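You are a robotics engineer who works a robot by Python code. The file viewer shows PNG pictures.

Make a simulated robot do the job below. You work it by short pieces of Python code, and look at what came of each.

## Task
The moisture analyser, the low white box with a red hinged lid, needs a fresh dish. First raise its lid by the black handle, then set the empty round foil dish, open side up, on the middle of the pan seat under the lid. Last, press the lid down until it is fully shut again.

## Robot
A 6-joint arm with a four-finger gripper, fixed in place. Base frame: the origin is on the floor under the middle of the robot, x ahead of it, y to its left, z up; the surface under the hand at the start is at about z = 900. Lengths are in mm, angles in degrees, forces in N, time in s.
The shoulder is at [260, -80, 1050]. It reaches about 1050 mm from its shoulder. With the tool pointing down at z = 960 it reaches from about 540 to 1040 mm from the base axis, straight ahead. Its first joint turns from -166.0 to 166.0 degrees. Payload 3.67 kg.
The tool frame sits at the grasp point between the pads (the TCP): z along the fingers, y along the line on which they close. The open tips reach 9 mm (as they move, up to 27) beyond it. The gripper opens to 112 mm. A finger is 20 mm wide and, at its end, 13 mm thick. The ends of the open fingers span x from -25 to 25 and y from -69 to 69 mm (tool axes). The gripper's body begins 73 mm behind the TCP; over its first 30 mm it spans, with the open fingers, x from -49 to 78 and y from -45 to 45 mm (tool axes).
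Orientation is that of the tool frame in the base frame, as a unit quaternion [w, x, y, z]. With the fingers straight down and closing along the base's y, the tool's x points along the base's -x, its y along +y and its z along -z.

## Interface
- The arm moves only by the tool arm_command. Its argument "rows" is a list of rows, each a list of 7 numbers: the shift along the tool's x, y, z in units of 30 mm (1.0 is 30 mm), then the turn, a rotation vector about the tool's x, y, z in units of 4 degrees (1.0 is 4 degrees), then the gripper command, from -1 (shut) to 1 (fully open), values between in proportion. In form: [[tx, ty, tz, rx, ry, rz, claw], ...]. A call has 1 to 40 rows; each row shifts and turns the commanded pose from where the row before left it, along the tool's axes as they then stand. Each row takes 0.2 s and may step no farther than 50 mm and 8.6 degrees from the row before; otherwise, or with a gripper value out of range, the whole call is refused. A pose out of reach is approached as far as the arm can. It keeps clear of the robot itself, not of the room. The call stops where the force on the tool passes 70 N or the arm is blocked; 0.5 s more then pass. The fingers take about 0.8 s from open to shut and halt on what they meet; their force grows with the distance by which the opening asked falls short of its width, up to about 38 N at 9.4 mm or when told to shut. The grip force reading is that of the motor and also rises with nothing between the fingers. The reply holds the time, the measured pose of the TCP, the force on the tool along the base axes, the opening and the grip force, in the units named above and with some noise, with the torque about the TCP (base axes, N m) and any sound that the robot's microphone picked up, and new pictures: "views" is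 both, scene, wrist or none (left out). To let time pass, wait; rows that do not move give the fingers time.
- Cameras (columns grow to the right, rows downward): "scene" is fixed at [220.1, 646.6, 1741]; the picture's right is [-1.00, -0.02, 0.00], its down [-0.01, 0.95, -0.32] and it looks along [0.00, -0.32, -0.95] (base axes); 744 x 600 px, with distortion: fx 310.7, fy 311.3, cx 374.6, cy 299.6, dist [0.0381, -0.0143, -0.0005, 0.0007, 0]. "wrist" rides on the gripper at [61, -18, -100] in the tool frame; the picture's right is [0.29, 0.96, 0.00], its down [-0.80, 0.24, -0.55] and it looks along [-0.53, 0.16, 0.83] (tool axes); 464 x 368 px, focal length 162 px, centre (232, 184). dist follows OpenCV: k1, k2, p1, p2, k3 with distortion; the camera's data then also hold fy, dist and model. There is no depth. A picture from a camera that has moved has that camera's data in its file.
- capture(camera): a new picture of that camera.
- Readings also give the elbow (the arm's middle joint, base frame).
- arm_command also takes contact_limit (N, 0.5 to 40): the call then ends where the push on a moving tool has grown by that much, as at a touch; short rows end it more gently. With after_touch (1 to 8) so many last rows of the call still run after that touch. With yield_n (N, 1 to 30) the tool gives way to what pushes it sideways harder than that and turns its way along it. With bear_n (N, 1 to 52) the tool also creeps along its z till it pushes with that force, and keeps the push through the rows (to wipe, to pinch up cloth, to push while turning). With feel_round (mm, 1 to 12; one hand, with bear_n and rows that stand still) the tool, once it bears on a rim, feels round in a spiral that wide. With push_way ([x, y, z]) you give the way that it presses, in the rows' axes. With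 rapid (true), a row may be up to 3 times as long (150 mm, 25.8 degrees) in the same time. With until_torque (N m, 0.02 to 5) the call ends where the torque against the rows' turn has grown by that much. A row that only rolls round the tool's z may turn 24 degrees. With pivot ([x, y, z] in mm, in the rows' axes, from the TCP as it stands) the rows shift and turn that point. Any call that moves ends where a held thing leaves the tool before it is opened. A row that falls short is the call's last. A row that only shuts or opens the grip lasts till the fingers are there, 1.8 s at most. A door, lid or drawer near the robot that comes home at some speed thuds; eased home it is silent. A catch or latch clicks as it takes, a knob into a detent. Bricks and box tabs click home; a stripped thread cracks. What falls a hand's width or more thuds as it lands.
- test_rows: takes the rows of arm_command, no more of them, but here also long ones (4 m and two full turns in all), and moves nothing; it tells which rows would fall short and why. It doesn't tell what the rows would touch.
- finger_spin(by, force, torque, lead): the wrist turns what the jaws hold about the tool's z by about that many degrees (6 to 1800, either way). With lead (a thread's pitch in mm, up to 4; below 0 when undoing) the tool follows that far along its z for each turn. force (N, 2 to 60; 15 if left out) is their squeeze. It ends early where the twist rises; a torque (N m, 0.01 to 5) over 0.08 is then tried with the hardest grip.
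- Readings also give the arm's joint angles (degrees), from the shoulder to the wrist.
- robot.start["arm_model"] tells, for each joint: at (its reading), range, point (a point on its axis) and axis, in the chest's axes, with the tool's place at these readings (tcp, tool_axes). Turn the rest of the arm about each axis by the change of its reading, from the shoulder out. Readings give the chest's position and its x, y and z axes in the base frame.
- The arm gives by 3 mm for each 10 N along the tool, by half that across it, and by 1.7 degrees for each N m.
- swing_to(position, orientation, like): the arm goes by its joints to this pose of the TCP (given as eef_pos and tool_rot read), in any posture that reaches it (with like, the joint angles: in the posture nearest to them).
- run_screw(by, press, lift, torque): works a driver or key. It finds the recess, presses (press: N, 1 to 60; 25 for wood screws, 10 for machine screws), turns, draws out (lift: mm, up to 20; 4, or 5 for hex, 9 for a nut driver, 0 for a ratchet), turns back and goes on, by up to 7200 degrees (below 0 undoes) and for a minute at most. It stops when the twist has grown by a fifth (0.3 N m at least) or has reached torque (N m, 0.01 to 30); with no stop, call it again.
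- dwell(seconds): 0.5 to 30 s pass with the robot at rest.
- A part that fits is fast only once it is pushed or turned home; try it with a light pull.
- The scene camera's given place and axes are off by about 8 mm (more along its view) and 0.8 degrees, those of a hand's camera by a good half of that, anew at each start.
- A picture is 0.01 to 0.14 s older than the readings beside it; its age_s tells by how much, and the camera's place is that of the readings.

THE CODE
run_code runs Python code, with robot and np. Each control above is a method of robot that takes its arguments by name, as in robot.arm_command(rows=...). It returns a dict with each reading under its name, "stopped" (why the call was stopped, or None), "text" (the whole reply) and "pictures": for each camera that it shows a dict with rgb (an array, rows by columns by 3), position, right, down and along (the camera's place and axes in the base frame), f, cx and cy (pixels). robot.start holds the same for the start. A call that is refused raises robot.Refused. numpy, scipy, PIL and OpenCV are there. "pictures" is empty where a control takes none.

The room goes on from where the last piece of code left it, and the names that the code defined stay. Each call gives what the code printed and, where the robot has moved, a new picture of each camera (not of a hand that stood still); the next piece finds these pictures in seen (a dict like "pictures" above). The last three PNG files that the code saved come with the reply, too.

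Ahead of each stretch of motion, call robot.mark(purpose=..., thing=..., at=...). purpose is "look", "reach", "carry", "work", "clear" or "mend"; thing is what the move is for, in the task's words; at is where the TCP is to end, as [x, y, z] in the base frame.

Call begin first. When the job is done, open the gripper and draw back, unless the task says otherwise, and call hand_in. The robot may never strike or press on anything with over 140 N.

Request:
begin()

```text
The code runs in /workdir/runs/start0.
time_s: 0.0
eef_pos: [63.0, 370.9, 1353.8]
tool_rot: [0.0, 0.002, 1.0, 0.002]
ft_force: [0.8, 0.5, 0.3]
moment: [0.0, -0.01, -0.01]
width: 112.0
grip_force: 0.2
joint angles: [-121.9, 12.9, 0.0, 62.0, -0.1, 105.1, 122.0]
elbow: [189.7, 32.6, 1455.1]
chest position: [261.6, 0.3, 1049.0]
chest axes: [[1.0, -0.0002, -0.0008], [0.0002, 1.0, -0.0006], [0.0008, 0.0006, 1.0]]
at 0 s; pictures: scene, wrist
```

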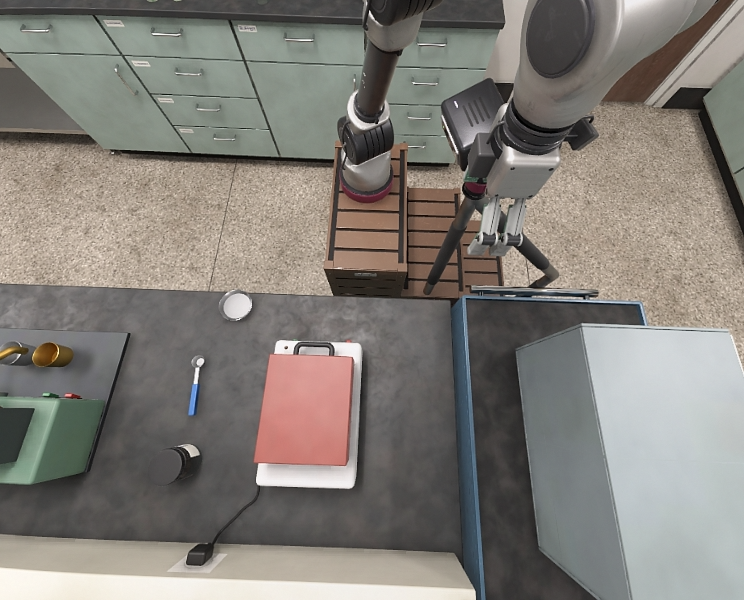

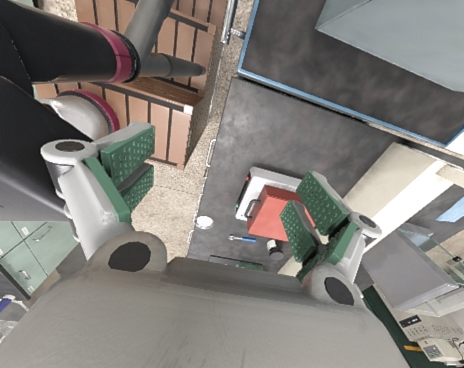

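```python
from PIL import Image
import cv2
s=robot.start
print({k:v for k,v in s.items() if k not in('pictures',)})
for n,p in s['pictures'].items():
    print(n,{k:v for k,v in p.items() if k!='rgb'})
sc=s['pictures']['scene']; wr=s['pictures']['wrist']
def crop(p,box,z,name):
    im=Image.fromarray(np.asarray(p['rgb']).astype(np.uint8)).crop(box)
    im=im.resize((int(im.width*z),int(im.height*z)),Image.LANCZOS); im.save(name)
crop(sc,(200,270,400,510),5,'a.png')
crop(wr,(180,140,330,280),7,'b.png')
```

```text
{'stopped': None, 'text': 'time_s: 0.0\neef_pos: [63.0, 370.9, 1353.8]\ntool_rot: [0.0, 0.002, 1.0, 0.002]\nft_force: [0.8, 0.5, 0.3]\nmoment: [0.0, -0.01, -0.01]\nwidth: 112.0\ngrip_force: 0.2\njoint angles: [-121.9, 12.9, 0.0, 62.0, -0.1, 105.1, 122.0]\nelbow: [189.7, 32.6, 1455.1]\nchest position: [261.6, 0.3, 1049.0]\nchest axes: [[1.0, -0.0002, -0.0008], [0.0002, 1.0, -0.0006], [0.0008, 0.0006, 1.0]]', 'time_s': 0.0, 'eef_pos': [63.0, 370.9, 1353.8], 'tool_rot': [0.0, 0.002, 1.0, 0.002], 'ft_force': [0.8, 0.5, 0.3], 'moment': [0.0, -0.01, -0.01], 'width': 112.0, 'grip_force': 0.2, 'joint angles': [-121.9, 12.9, 0.0, 62.0, -0.1, 105.1, 122.0], 'elbow': [189.7, 32.6, 1455.1], 'chest position': [261.6, 0.3, 1049.0], 'chest axes': [[1.0, -0.0002, -0.0008], [0.0002, 1.0, -0.0006], [0.0008, 0.0006, 1.0]], 'arm_model': {'at': [-121.94, 12.89, 0.0, 61.97, -0.06, 105.07, 121.98], 'range': [[-164.0, 164.0], [-84.0, 118.0], [0.0, 0.0], [2.0, 147.0], [-164.0, 164.0], [-115.0, 115.0], [-172.0, 172.0]], 'point': [[-0.7, -80.6, -149.1], [-0.8, -80.7, 0.9], [-16.0, -56.7, 124.9], [-71.9, 32.5, 405.3], [-127.8, 122.1, 475.4], [-199.9, 368.0, 542.4], [-199.8, 368.1, 472.4]], 'axis': [[0.0008, 0.0006, -1.0], [-0.8486, -0.529, -0.001], [0.0, 0.0, 0.0], [-0.8486, -0.529, -0.001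], [-0.5109, 0.819, 0.2614], [-0.8487, -0.5288, -0.002], [0.001, 0.0022, -1.0]], 'slides': [False, False, False, False, False, False, False], 'tcp': [-199.7, 368.5, 305.9], 'tool_axes': [[-1.0, 0.001, -0.001], [0.001, 1.0, 0.0022], [0.001, 0.0022, -1.0]]}}
scene {'position': array([ 220.1,  646.6, 1741. ]), 'right': array([-0.9999, -0.0152,  0.    ]), 'down': array([-0.0144,  0.9471, -0.3207]), 'along': array([ 0.0049, -0.3207, -0.9472]), 'f': 310.7, 'cx': 374.6, 'cy': 299.6, 'fy': 311.3, 'dist': array([ 0.0381, -0.0143, -0.0005,  0.0007,  0.    ]), 'model': 'radial', 'age_s': 0.094}
wrist {'position': array([   1.7,  352.9, 1453.8]), 'right': array([-0.2866,  0.9581,  0.0027]), 'down': array([0.7983, 0.2373, 0.5534]), 'along': array([ 0.5296,  0.1608, -0.8329]), 'f': 161.8, 'cx': 232.0, 'cy': 184.0, 'age_s': 0.074}
at 0 s; pictures: a.png, b.png
```

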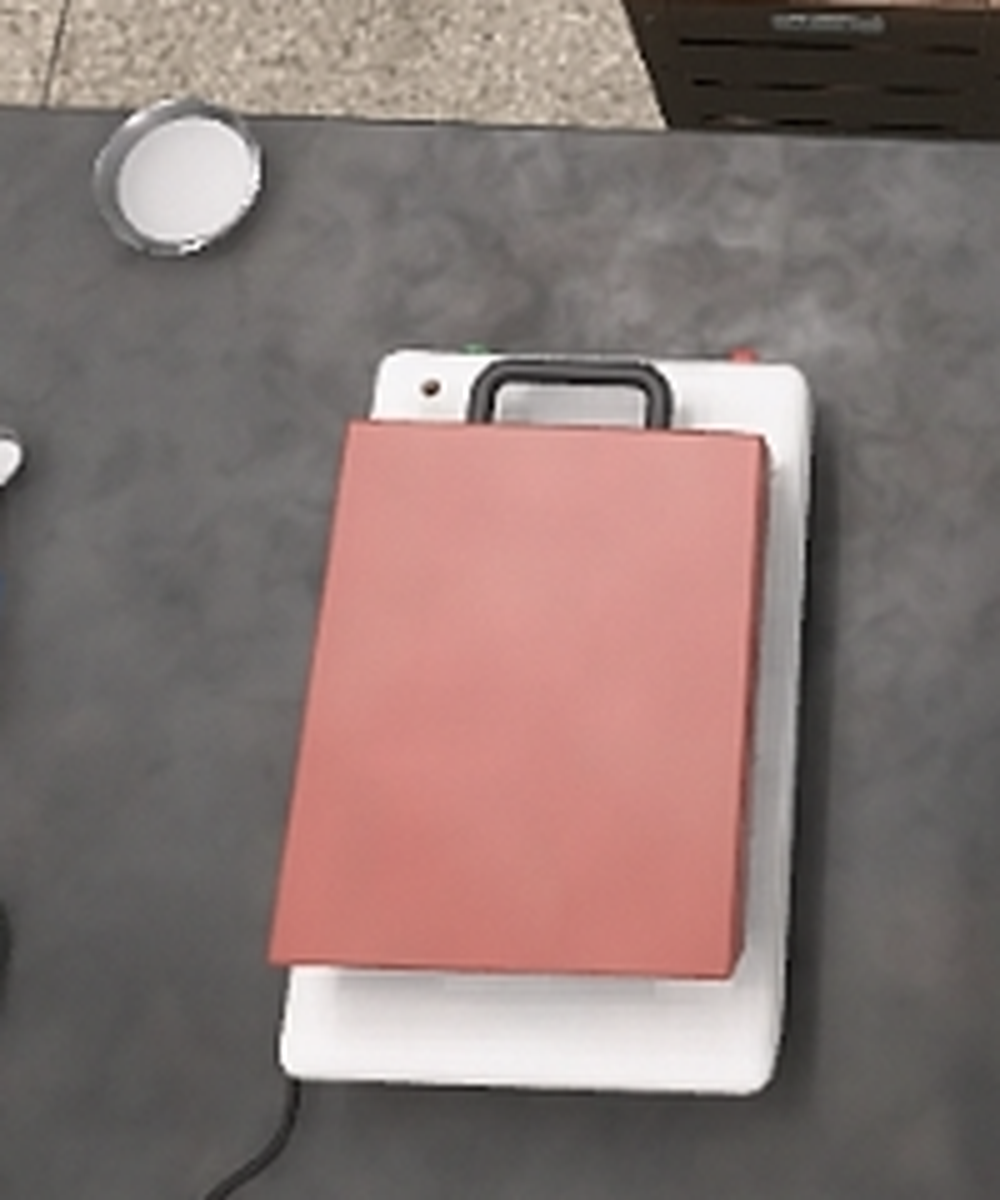

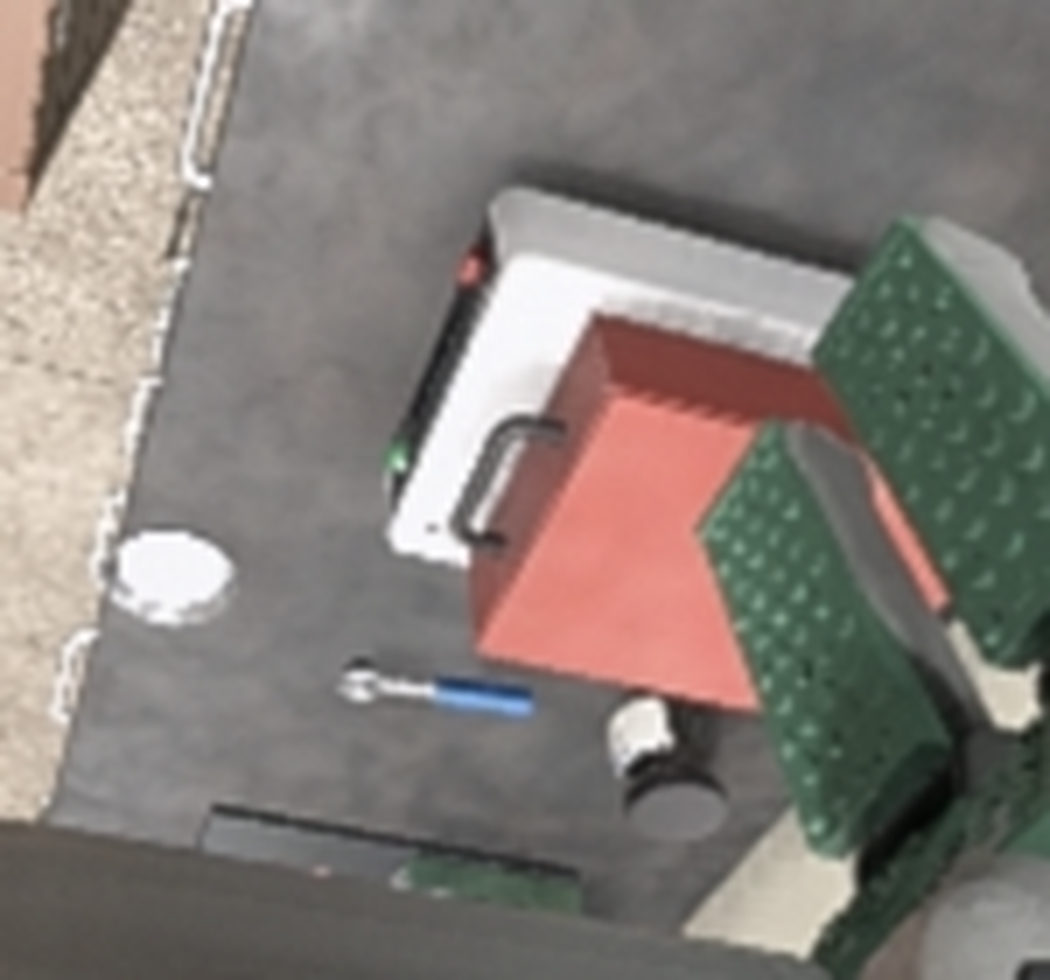

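```python
from scipy.spatial.transform import Rotation as Rot
def ray(p,u,v):
    if 'dist' in p:
        K=np.array([[p['f'],0,p['cx']],[0,p.get('fy',p['f']),p['cy']],[0,0,1]])
        x,y=cv2.undistortPoints(np.array([[[u,v]]],float),K,np.array(p['dist'],float))[0,0]
    else:
        x,y=(u-p['cx'])/p['f'],(v-p['cy'])/p['f']
    d=x*np.array(p['right'])+y*np.array(p['down'])+np.array(p['along'])
    return np.array(p['position'],float),d/np.linalg.norm(d)
def proj(p,X):
    X=np.atleast_2d(np.array(X,float))-p['position']
    c=np.stack([X@p['right'],X@p['down'],X@p['along']],1)
    K=np.array([[p['f'],0,p['cx']],[0,p.get('fy',p['f']),p['cy']],[0,0,1]])
    return cv2.projectPoints(c,np.zeros(3),np.zeros(3),K,np.array(p.get('dist',np.zeros(5)),float))[0][:,0]
def onz(p,u,v,z):
    o,d=ray(p,u,v); return o+d*(z-o[2])/d[2]
def tri(*obs):
    A=np.zeros((3,3));b=np.zeros(3);L=[]
    for p,u,v in obs:
        o,d=ray(p,u,v);M=np.eye(3)-np.outer(d,d);A+=M;b+=M@o;L.append((o,M))
    X=np.linalg.solve(A,b)
    return X.round(1),[round(float(np.linalg.norm(M@(X-o))),1) for o,M in L]
A=lambda x,y:(sc,200+x/5-.5,270+y/5-.5)
B=lambda x,y:(wr,180+x/7-.5,140+y/7-.5)
print('lid top FR',tri(A(762,436),B(617,392)))
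print('lid top FL',tri(A(350,421),B(478,655)))
print('handle R',tri(A(655,378),B(508,428)))
print('handle L',tri(A(485,375),B(462,530)))
print('lamp',tri(A(431,388),B(432,527)))
print('red',tri(A(744,355),B(470,267)))
print('green',tri(A(476,349),B(397,458)))
print('dish',tri(A(180,177),B(170,578)))
print('spoon end',tri((sc,191.5,414),B(532,703)))
print('jar',tri((sc,166,466),B(678,808)))
for z in (850,880,900):
  print(z,[onz(sc,u,v,z).round() for u,v in [(10,285),(450,299),(236,305),(192,414),(250,545)]])
```

```text
lid top FR (array([ 269.6,  548.5, 1051.4]), [2.9, 2.9])
lid top FL (array([ 449.2,  545.8, 1056.8]), [3.4, 3.4])
handle R (array([ 322.1,  519. , 1025.7]), [2.8, 2.8])
handle L (array([ 399.8,  520.2, 1021.4]), [5.7, 5.7])
lamp (array([436.2, 518.9, 982.9]), [4.4, 4.4])
red (array([287.6, 492.5, 943.1]), [4.4, 4.4])
green (array([424.7, 493.5, 945.5]), [6.3, 6.3])
dish (array([614.3, 388. , 897.5]), [5.7, 5.7])
spoon end (array([672.8, 678.5, 898.7]), [9.7, 9.7])
jar (array([666.6, 781.1, 970.8]), [8.5, 8.5])
850 [array([1321.,  316.,  850.]), array([ -3., 340., 850.]), array([639., 368., 850.]), array([706., 673., 850.]), array([509., 958., 850.])]
880 [array([1284.,  327.,  880.]), array([  4., 350., 880.]), array([625., 378., 880.]), array([689., 672., 880.]), array([499., 948., 880.])]
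900 [array([1259.,  335.,  900.]), array([  9., 357., 900.]), array([616., 384., 900.]), array([679., 672., 900.]), array([493., 941., 900.])]
at 0 s; pictures: none, as the robot has not moved
```

```python
def cap(cam,n=6):
    ps=[robot.capture(camera=cam)['pictures'][cam] for i in range(n)]
    p=dict(ps[-1]); p['rgb']=np.mean([q['rgb'].astype(float) for q in ps],0)
    return p
sc0=cap('scene'); wr0=cap('wrist')
crop(sc0,(420,60,620,300),4,'a.png')
crop(wr0,(0,0,464,368),3,'b.png')
crop(sc0,(0,270,744,600),2,'c.png')
for z in (1053,):
    print([onz(*A(x,y),z).round(1) for x,y in [(350,421),(762,436),(731,977),(270,964)]])
for z in (975,985,):
    print([onz(*A(x,y),z).round(1) for x,y in [(385,348),(810,365),(770,1095),(277,1080)]])
print([onz(*A(x,y),1023).round(1) for x,y in [(480,420),(658,425),(570,360),(570,384),(468,420),(493,420)]])
```

```text
[array([ 452.9,  542.5, 1053. ]), array([ 271.6,  546.7, 1053. ]), array([ 275.4,  757.1, 1053. ]), array([ 456.7,  754.4, 1053. ])]
[array([466.5, 494.5, 975. ]), array([254.9, 500.1, 975. ]), array([262.9, 813.8, 975. ]), array([474. , 810.4, 975. ])]
[array([463.3, 496.5, 985. ]), array([254.5, 502. , 985. ]), array([262.3, 811.6, 985. ]), array([470.7, 808.3, 985. ])]
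[array([ 403.6,  536.8, 1023. ]), array([ 321.8,  538. , 1023. ]), array([ 364.6,  508.5, 1023. ]), array([ 363.7,  519.7, 1023. ]), array([ 409.1,  536.9, 1023. ]), array([ 397.7,  536.7, 1023. ])]
at 0 s; pictures: a.png, b.png, c.png
```

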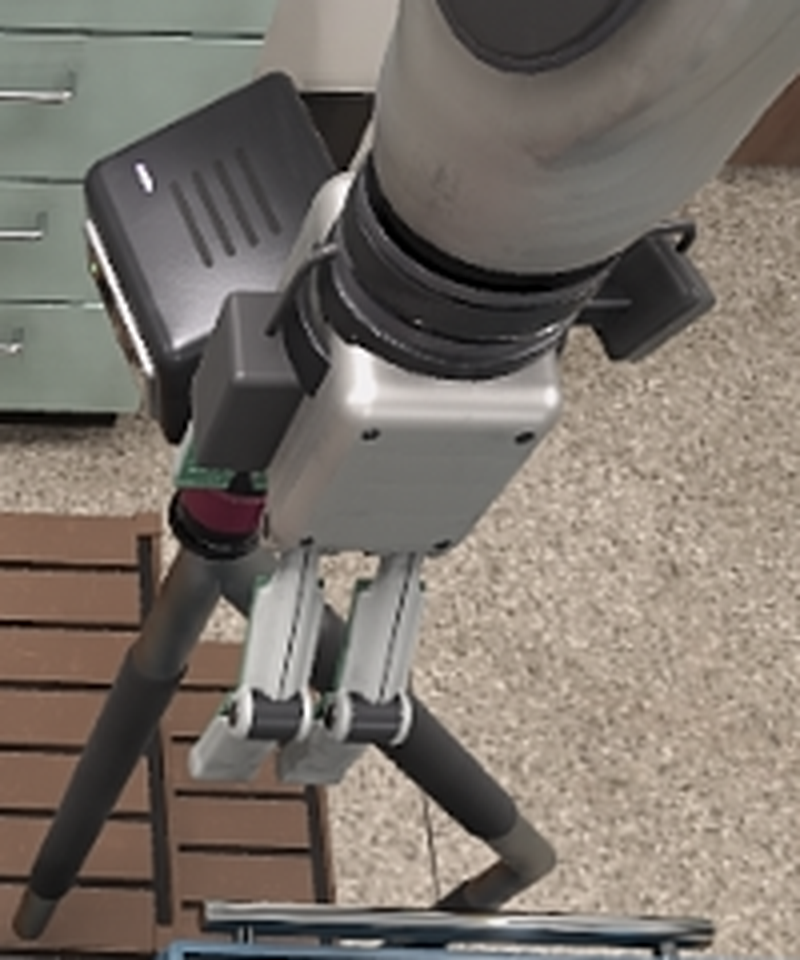

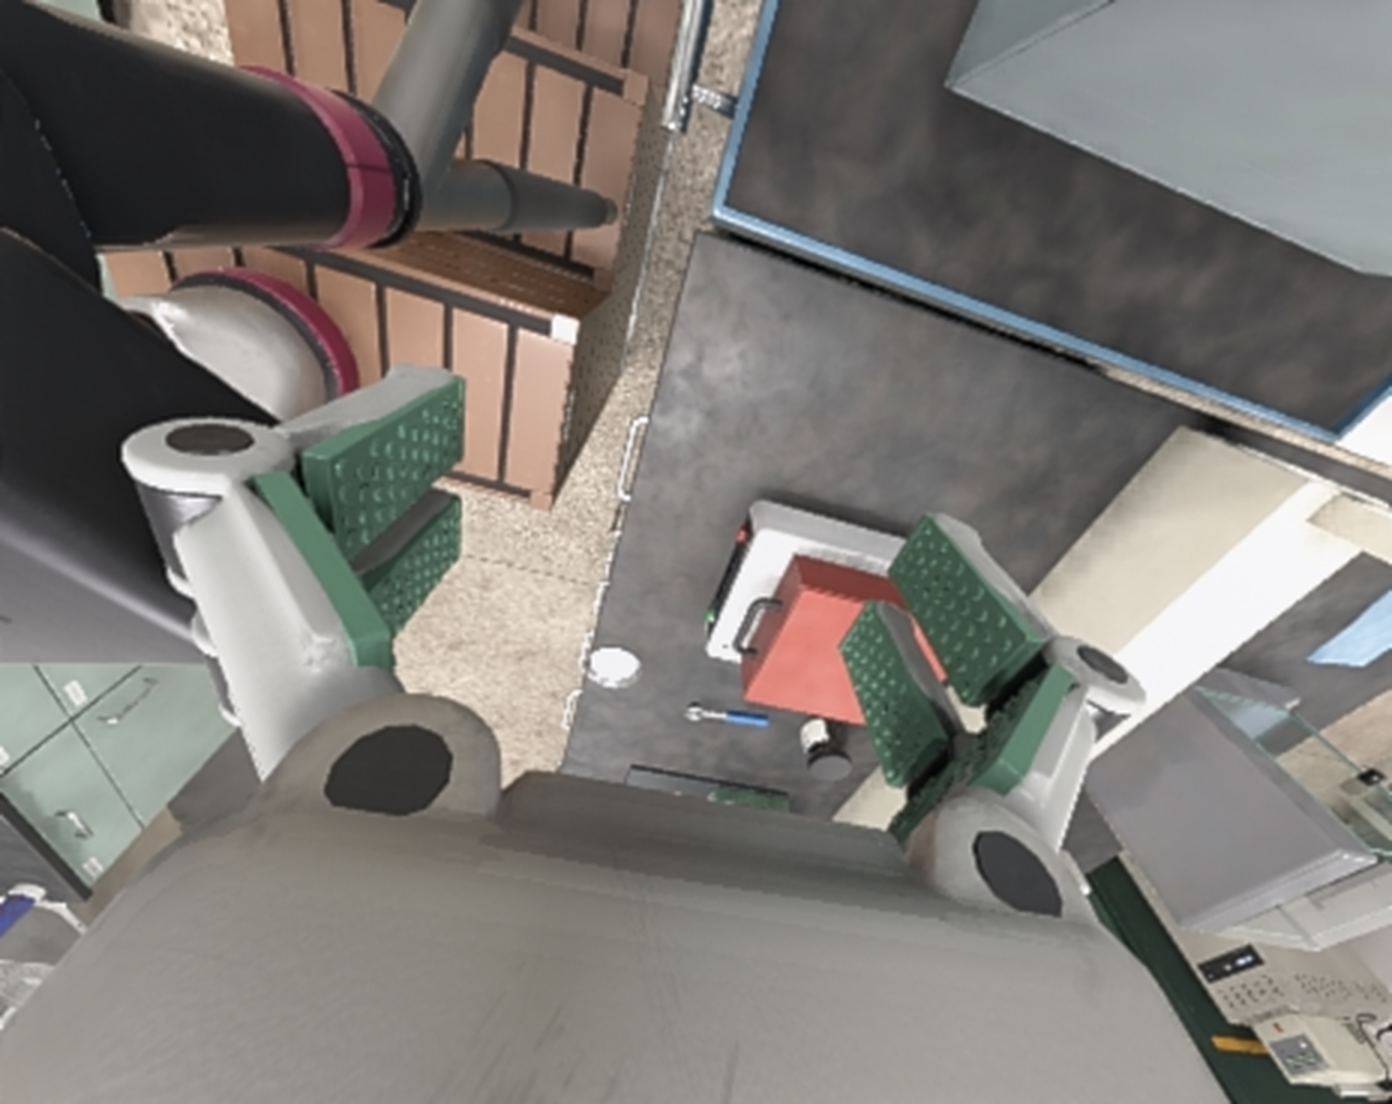

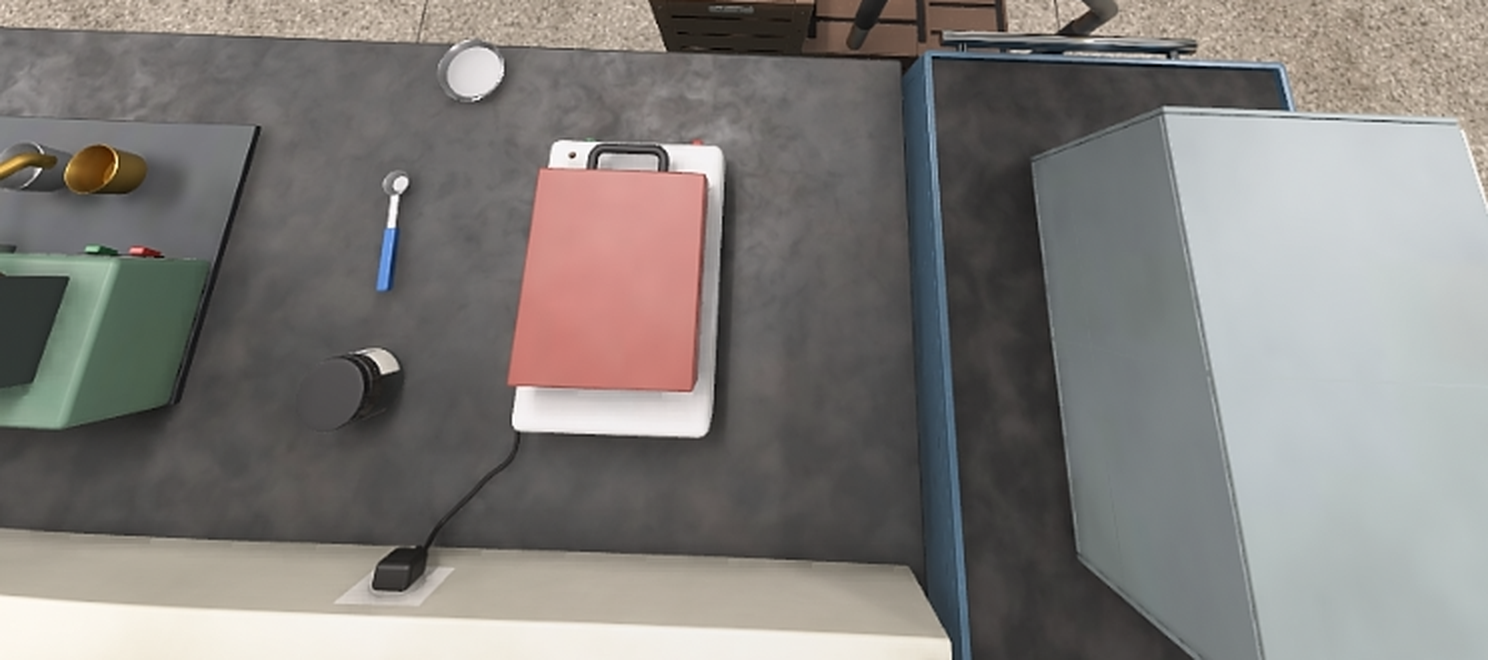

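```python
from scipy.optimize import least_squares
from scipy.spatial.transform import Slerp
am=s['arm_model']; CP=np.array(s['chest position']); CA=np.array(s['chest axes']).T
def fk(q):
    R=np.eye(3);t=np.zeros(3);pts=[]
    for i in range(7):
        a=np.array(am['axis'][i]);p=np.array(am['point'][i]);pts.append(CP+CA@(R@p+t))
        if np.linalg.norm(a)<.5: continue
        Ri=Rot.from_rotvec(a/np.linalg.norm(a)*np.radians(q[i]-am['at'][i])).as_matrix()
        t=R@(p-Ri@p)+t;R=R@Ri
    return CP+CA@(R@np.array(am['tcp'])+t),CA@R@np.array(am['tool_axes']).T,pts
def ik(P,R,q0):
    def f(q):
        p,r,_=fk(q);return np.r_[p-P,200*Rot.from_matrix(r@R.T).as_rotvec(),1e-3*(q-q0)]
    r=least_squares(f,np.array(q0,float));return r.x,np.linalg.norm(r.fun[:6])
def q2R(q): return Rot.from_quat([q[1],q[2],q[3],q[0]]).as_matrix()
def R2q(R):
    x,y,z,w=Rot.from_matrix(R).as_quat();return [w,x,y,z]
R0=np.diag([-1.,1,-1])
def Rt(th,yaw=0): return Rot.from_euler('z',yaw,degrees=True).as_matrix()@Rot.from_euler('x',th,degrees=True).as_matrix()@R0
def claw(w): return float(np.clip(w/56-1,-1,1))
def rows_from(P,R,poses):
    rows=[]
    for p,r,w in poses:
        d=R.T@(np.array(p)-P)/30; rv=np.degrees(Rot.from_matrix(R.T@r).as_rotvec())/4
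        rows.append([*map(float,d),*map(float,rv),claw(w)]);P=np.array(p,float);R=r
    return rows
last=s
def pose(): return np.array(last['eef_pos'],float),q2R(last['tool_rot'])
def show(r):
    print(r['text'].split('chest position')[0].replace('\n',' | '),'| stopped:',r['stopped'],'|',r['text'].split('chest axes')[-1].split('\n',1)[1:] )
q=np.array(s['joint angles'])
H=np.array([364,757,990.]);Bv=np.array([0,514-757,33.])
for th in (45,55,65):
    print('th',th);qq=q.copy()
    for a in (0,20,40,60,80,90,100,110):
        b=H+Rot.from_euler('x',-a,degrees=True).apply(Bv);R=Rt(th,-1)
        qq,e=ik(b-14*R[:,2],R,qq);print(a,b.round(),qq.round(),round(e,1))
```

```text
th 45
0 [ 364.  514. 1023.] [-83.  15.  -0. 116.  42.   6.  44.] 0.0
20 [ 364.  540. 1104.] [-86.  11.  -0. 112.  10.  13.  78.] 0.0
40 [ 364.  592. 1171.] [-86.  13.  -0.  98.   5.  24.  84.] 0.0
60 [ 364.  664. 1217.] [-87.  22.  -0.  79.   3.  34.  86.] 0.0
80 [ 364.  747. 1235.] [-87.  36.  -0.  54.   2.  45.  88.] 0.0
90 [ 364.  790. 1233.] [-87.  45.  -0.  36.   1.  53.  88.] 0.0
100 [ 364.  832. 1224.] [-88.  59.  -0.  11.   1.  62.  89.] 9.2
110 [ 364.  871. 1207.] [-88.  62.  -0.  12.  -0.  55.  90.] 28.9
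th 55
0 [ 364.  514. 1023.] [-85.  14.   0. 132.  -8. -21.  96.] 0.0
20 [ 364.  540. 1104.] [-85.   9.   0. 125. -20.  -9. 107.] 0.0
40 [ 364.  592. 1171.] [-80.  10.  -0. 117. -73.  -7. 157.] 0.0
60 [ 364.  664. 1217.] [ -75.   18.   -0.   98. -130.  -15.  213.] 0.0
80 [ 364.  747. 1235.] [ -75.   30.   -0.   74. -152.  -25.  236.] 0.0
90 [ 364.  790. 1233.] [ -76.   37.   -0.   61. -158.  -30.  243.] 0.0
100 [ 364.  832. 1224.] [ -77.   46.   -0.   45. -163.  -36.  249.] 0.0
110 [ 364.  871. 1207.] [ -77.   63.    0.   14. -167.  -49.  255.] 1.4
th 65
0 [ 364.  514. 1023.] [-85.  17.  -0. 136.  -5. -38.  93.] 0.0
20 [ 364.  540. 1104.] [-86.  10.   0. 129.  -8. -24.  96.] 0.0
40 [ 364.  592. 1171.] [-86.  11.   0. 116. -13. -12. 102.] 0.0
60 [ 364.  664. 1217.] [-85.  17.   0. 103. -32.  -6. 121.] 0.0
80 [ 364.  747. 1235.] [-82.  26.  -0.  90. -79.  -7. 165.] 0.0
90 [ 364.  790. 1233.] [ -79.   33.   -0.   80. -108.   -9.  194.] 0.0
100 [ 364.  832. 1224.] [ -78.   40.    0.   66. -131.  -13.  217.] 0.0
110 [ 364.  871. 1207.] [ -78.   49.    0.   51. -146.  -19.  233.] 0.0
at 0 s; pictures: none, as the robot has not moved
```

```python
from PIL import ImageDraw
def overlay(p,box,z,name,pts=(),lines=(),grid=0):
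    im=Image.fromarray(np.clip(np.asarray(p['rgb']),0,255).astype(np.uint8)).crop(box)
    im=im.resize((int(im.width*z),int(im.height*z)),Image.BICUBIC);d=ImageDraw.Draw(im)
    T=lambda uv:((uv[0]+.5-box[0])*z,(uv[1]+.5-box[1])*z)
    for X in pts:
        x,y=T(proj(p,X)[0]);d.ellipse([x-3,y-3,x+3,y+3],outline=(255,255,0),width=2)
    for L in lines:
        d.line([T(uv) for uv in proj(p,L)],fill=(0,255,255),width=1)
    im.save(name)
P,R=pose()
tips=[P+R@np.array([x,y,9]) for x in(-25,-5,5,25) for y in(-56,56,-69,69)]
overlay(wr0,(30,100,190,260),6,'a.png',tips)
overlay(wr0,(250,150,410,310),6,'b.png',tips)
def bez(pts,t):
    pts=[np.array(p,float) for p in pts]
    while len(pts)>1: pts=[(1-t)*a+t*b for a,b in zip(pts,pts[1:])]
    return pts[0]
def ease(t): return t*t*(3-2*t)
def path(ctrl,Ra,Rb,wa,wb,n):
    ts=np.linspace(0,1,400);C=np.array([bez(ctrl,t) for t in ts]);L=np.r_[0,np.cumsum(np.linalg.norm(np.diff(C,axis=0),axis=1))]+1e-9*ts
    S=Slerp([0,1],Rot.from_matrix([Ra,Rb]));out=[]
    for i in range(1,n+1):
        u=ease(i/n);t=np.interp(u*L[-1],L,ts)
        out.append((bez(ctrl,t),S(u).as_matrix(),wa+(wb-wa)*u))
    return out
Rg=Rt(38,-1);bar=np.array([363,515,1023.])
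pre=bar-130*Rg[:,2];print(pre)
ps=path([P,[240,390,1250],pre],R,Rg,112,30,14)
rows=rows_from(P,R,ps);print(np.abs(np.array(rows)).max(0))
print(robot.test_rows(rows=rows)['text'])
qq=q.copy()
for p,r,w in ps: qq,e=ik(p,r,qq);print(p.round(),qq.round())
```

```text
[ 361.60317934  434.97619808 1125.44139797]
[1.07733937 0.13894306 0.8594391  1.00482061 0.0068499  0.01972712
 0.97865473]
every row is in reach
[  68.  371. 1351.] [-121.   12.   -0.   64.   -0.  104.  122.]
[  81.  373. 1343.] [-120.   10.    0.   68.   -1.  100.  120.]
[ 102.  375. 1331.] [-119.    7.    0.   74.   -2.   95.  119.]
[ 127.  379. 1314.] [-116.    4.    0.   80.   -3.   88.  116.]
[ 157.  383. 1295.] [-113.    1.    0.   87.   -5.   81.  114.]
[ 189.  389. 1273.] [-110.   -1.    0.   94.   -5.   73.  111.]
[ 221.  395. 1249.] [-106.   -3.    0.  101.   -6.   64.  108.]
[ 253.  402. 1224.] [-102.   -5.    0.  107.   -6.   55.  105.]
[ 282.  410. 1200.] [-97.  -5.   0. 112.  -5.  46. 101.]
[ 308.  417. 1177.] [-94.  -4.   0. 116.  -4.  38.  97.]
[ 330.  424. 1156.] [-90.  -3.   0. 118.  -1.  31.  92.]
[ 347.  430. 1140.] [-88.  -2.   0. 120.   2.  26.  87.]
[ 358.  434. 1129.] [-86.  -1.   0. 121.   5.  23.  83.]
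[ 362.  435. 1125.] [-85.  -1.   0. 121.   6.  22.  82.]
at 0 s; pictures: scene, wrist, a.png, b.png
```

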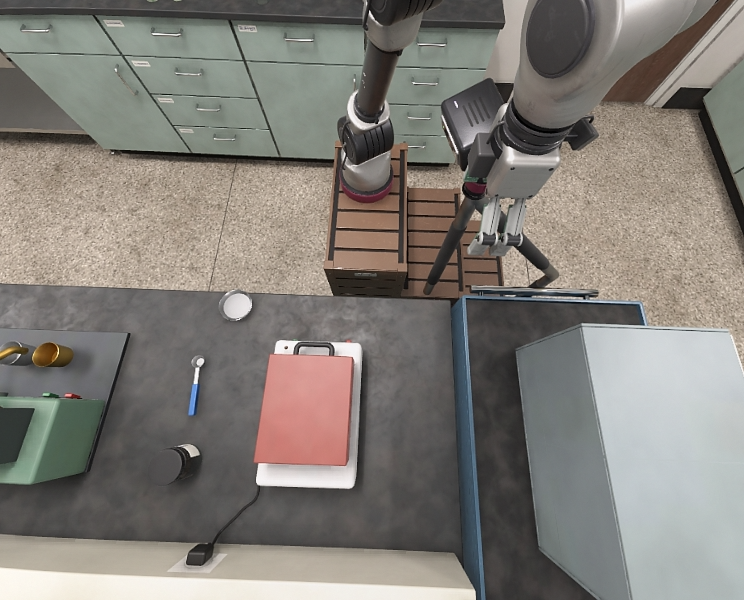

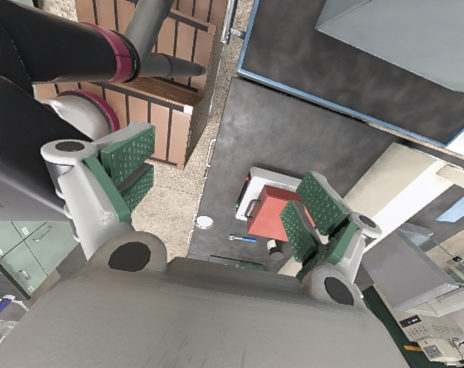

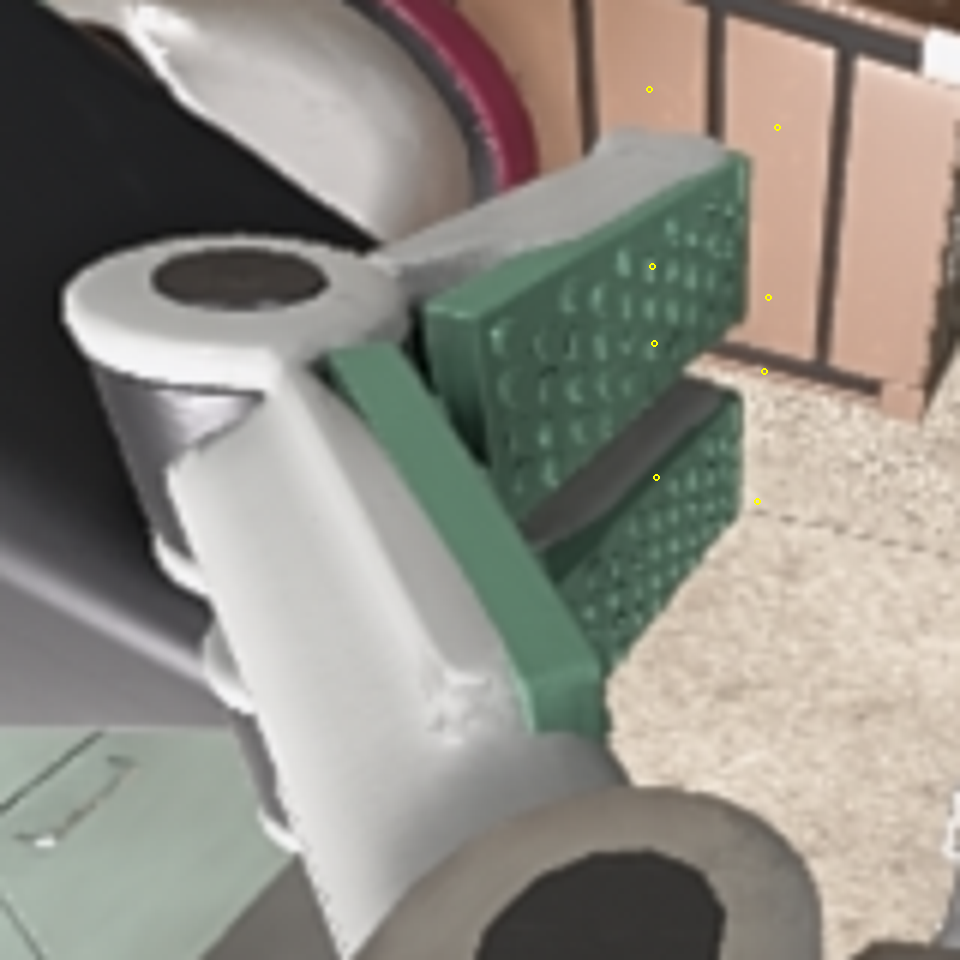

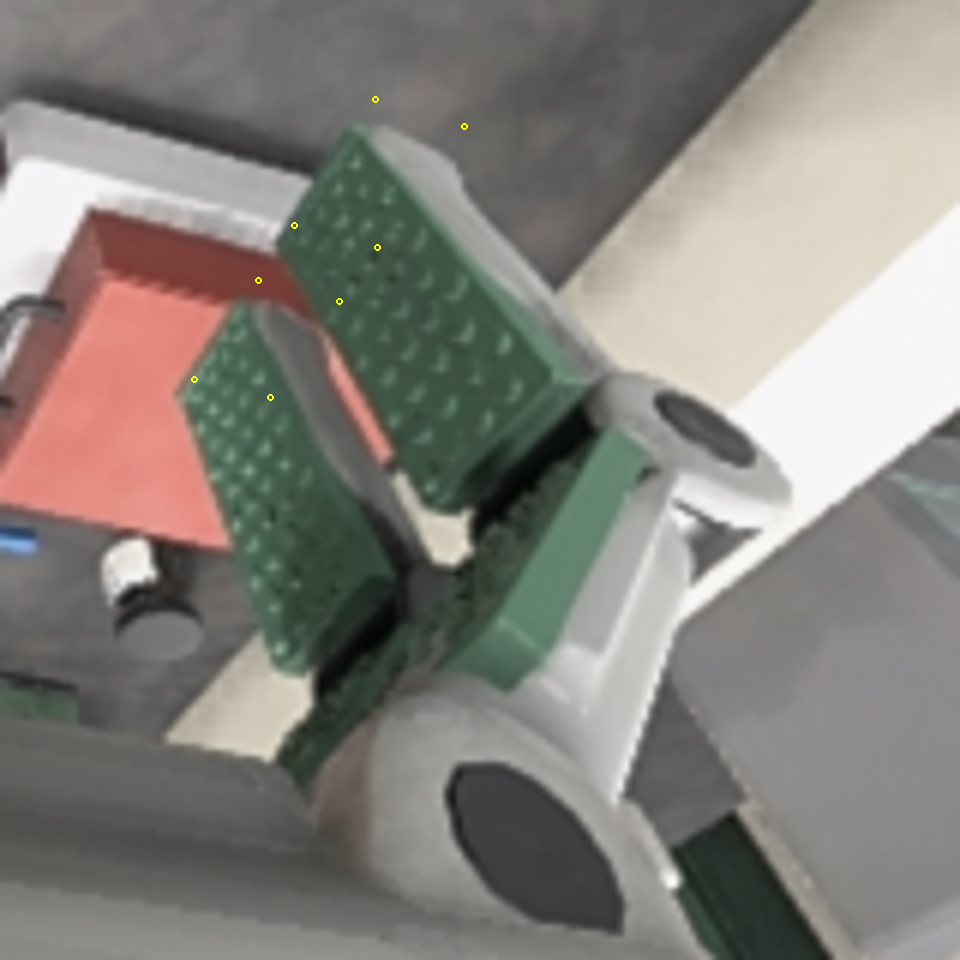

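```python
P,R=pose()
cpos=R.T@(wr0['position']-P); cax=R.T@np.stack([wr0['right'],wr0['down'],wr0['along']],1)
obsT=[((x,-56,9),(30+u/6-.5,100+v/6-.5)) for x,(u,v) in zip((24.7,5.3,-5.3,-24.7),[(748,156),(746,322),(741,396),(740,515)])]+[((x,56,9),(250+u/6-.5,150+v/6-.5)) for x,(u,v) in zip((24.7,5.3,-5.3,-24.7),[(354,126),(277,243),(243,301),(177,392)])]
def toolcam(v):
    a=Rot.from_rotvec(np.radians(v[3:6])).as_matrix()@cax
    return dict(position=cpos+v[:3],right=a[:,0],down=a[:,1],along=a[:,2],f=wr0['f'],cx=232.,cy=184.)
def resT(v): 
    c=toolcam(v);return np.concatenate([(proj(c,X)[0]-uv)/.5 for X,uv in obsT])
r=least_squares(lambda v:np.r_[resT(v),v[:3]/3,v[3:]/.3],np.zeros(6));print(r.x.round(2),(resT(r.x)*.5).round(1));wv=r.x
robot.mark(purpose='reach',thing='black handle of the lid',at=[363,506,1034])
pre=bar-95*Rg[:,2]
ps=path([P,[290,390,1230],pre],R,Rg,112,40,16)
last=robot.arm_command(rows=rows_from(P,R,ps));show(last)
sc1=cap('scene');wr1=cap('wrist');pose1=pose()
crop(wr1,(0,0,464,368),3,'a.png');crop(sc1,(200,200,420,500),4,'b.png')
```

```text
[ 3.21  1.93  1.88 -0.02 -0.21  0.07] [ 0.5 -0.1 -0.1 -0.6  0.2 -0.  -0.3  0.8 -0.  -0.5 -0.  -0.  -0.6 -0.
  0.3  0.6]
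time_s: 4.3 | eef_pos: [359.2, 455.1, 1099.0] | tool_rot: [0.002, 0.007, 0.946, 0.324] | ft_force: [-0.2, 0.2, -0.8] | moment: [0.0, 0.02, -0.02] | width: 39.5 | grip_force: 0.1 | joint angles: [-85.9, 3.5, 0.0, 120.5, 6.9, 18.4, 80.8] | elbow: [266.3, -14.5, 1473.6] | joints allow a turn about the tool's z of: [90.0, -250.0] |  | stopped: None | []
at 4 s; pictures: scene, wrist, a.png, b.png
```

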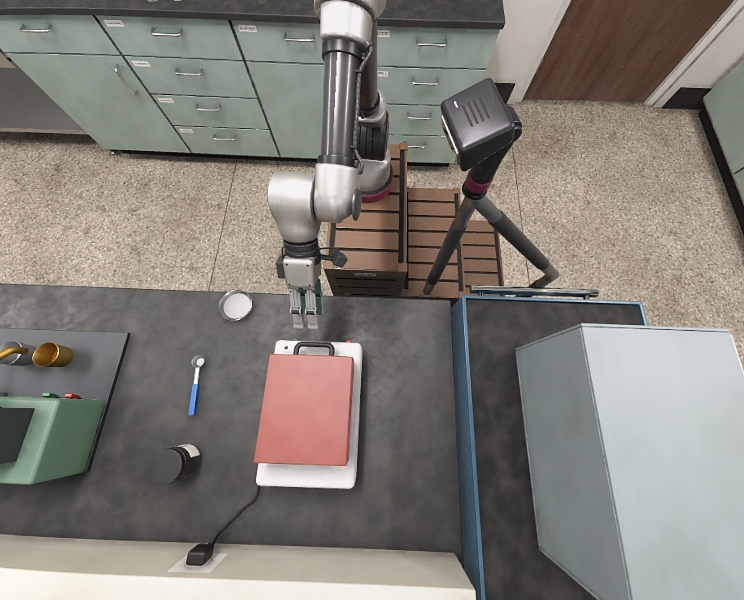

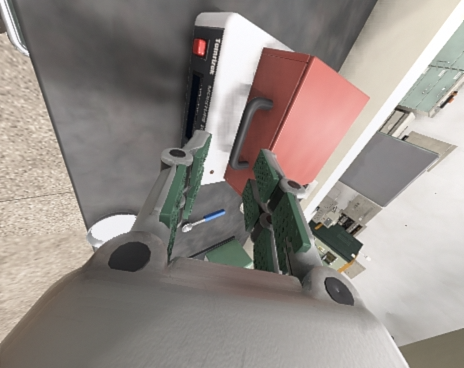

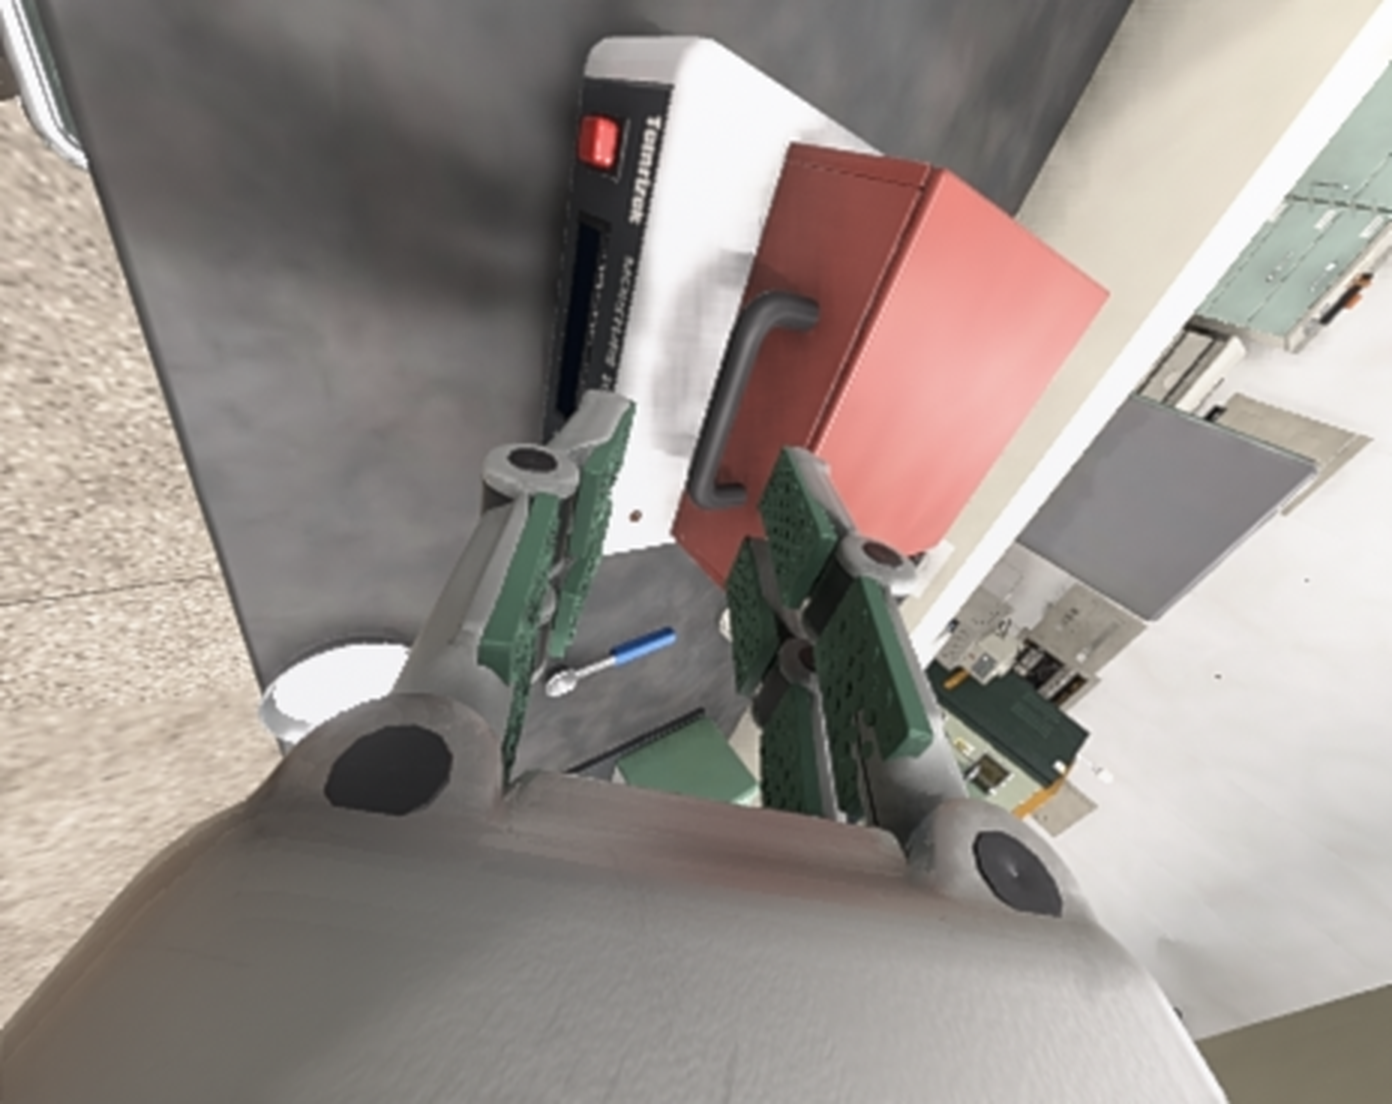

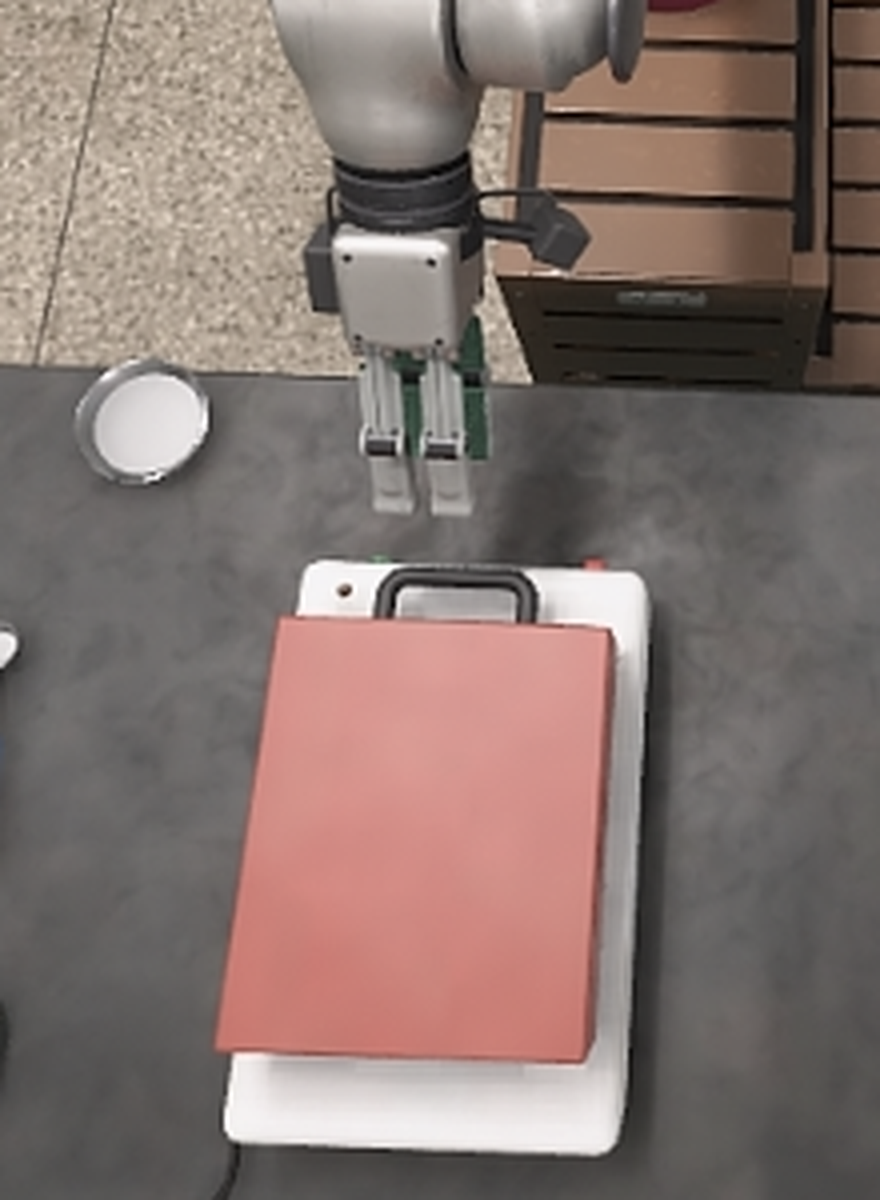

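```python
def fixw(p,v=None):
    v=wv if v is None else v
    a=np.stack([p['right'],p['down'],p['along']],1);Rtool=a@np.linalg.inv(cax)
    a2=Rtool@Rot.from_rotvec(np.radians(v[3:6])).as_matrix()@cax
    o=dict(p);o.update(position=p['position']+Rtool@v[:3],right=a2[:,0],down=a2[:,1],along=a2[:,2]);return o
def fixs(p,v=None):
    v=sv if v is None else v
    a=Rot.from_rotvec(np.radians(v[3:6])).as_matrix()@np.stack([p['right'],p['down'],p['along']],1)
    o=dict(p);o.update(position=p['position']+v[:3],right=a[:,0],down=a[:,1],along=a[:,2]);return o
crop(wr1,(170,30,380,240),6,'a.png');crop(wr0,(190,155,310,275),10,'b.png');crop(sc1,(260,295,370,375),12,'c.png')
```

```text
at 4 s; pictures: a.png, b.png, c.png
```

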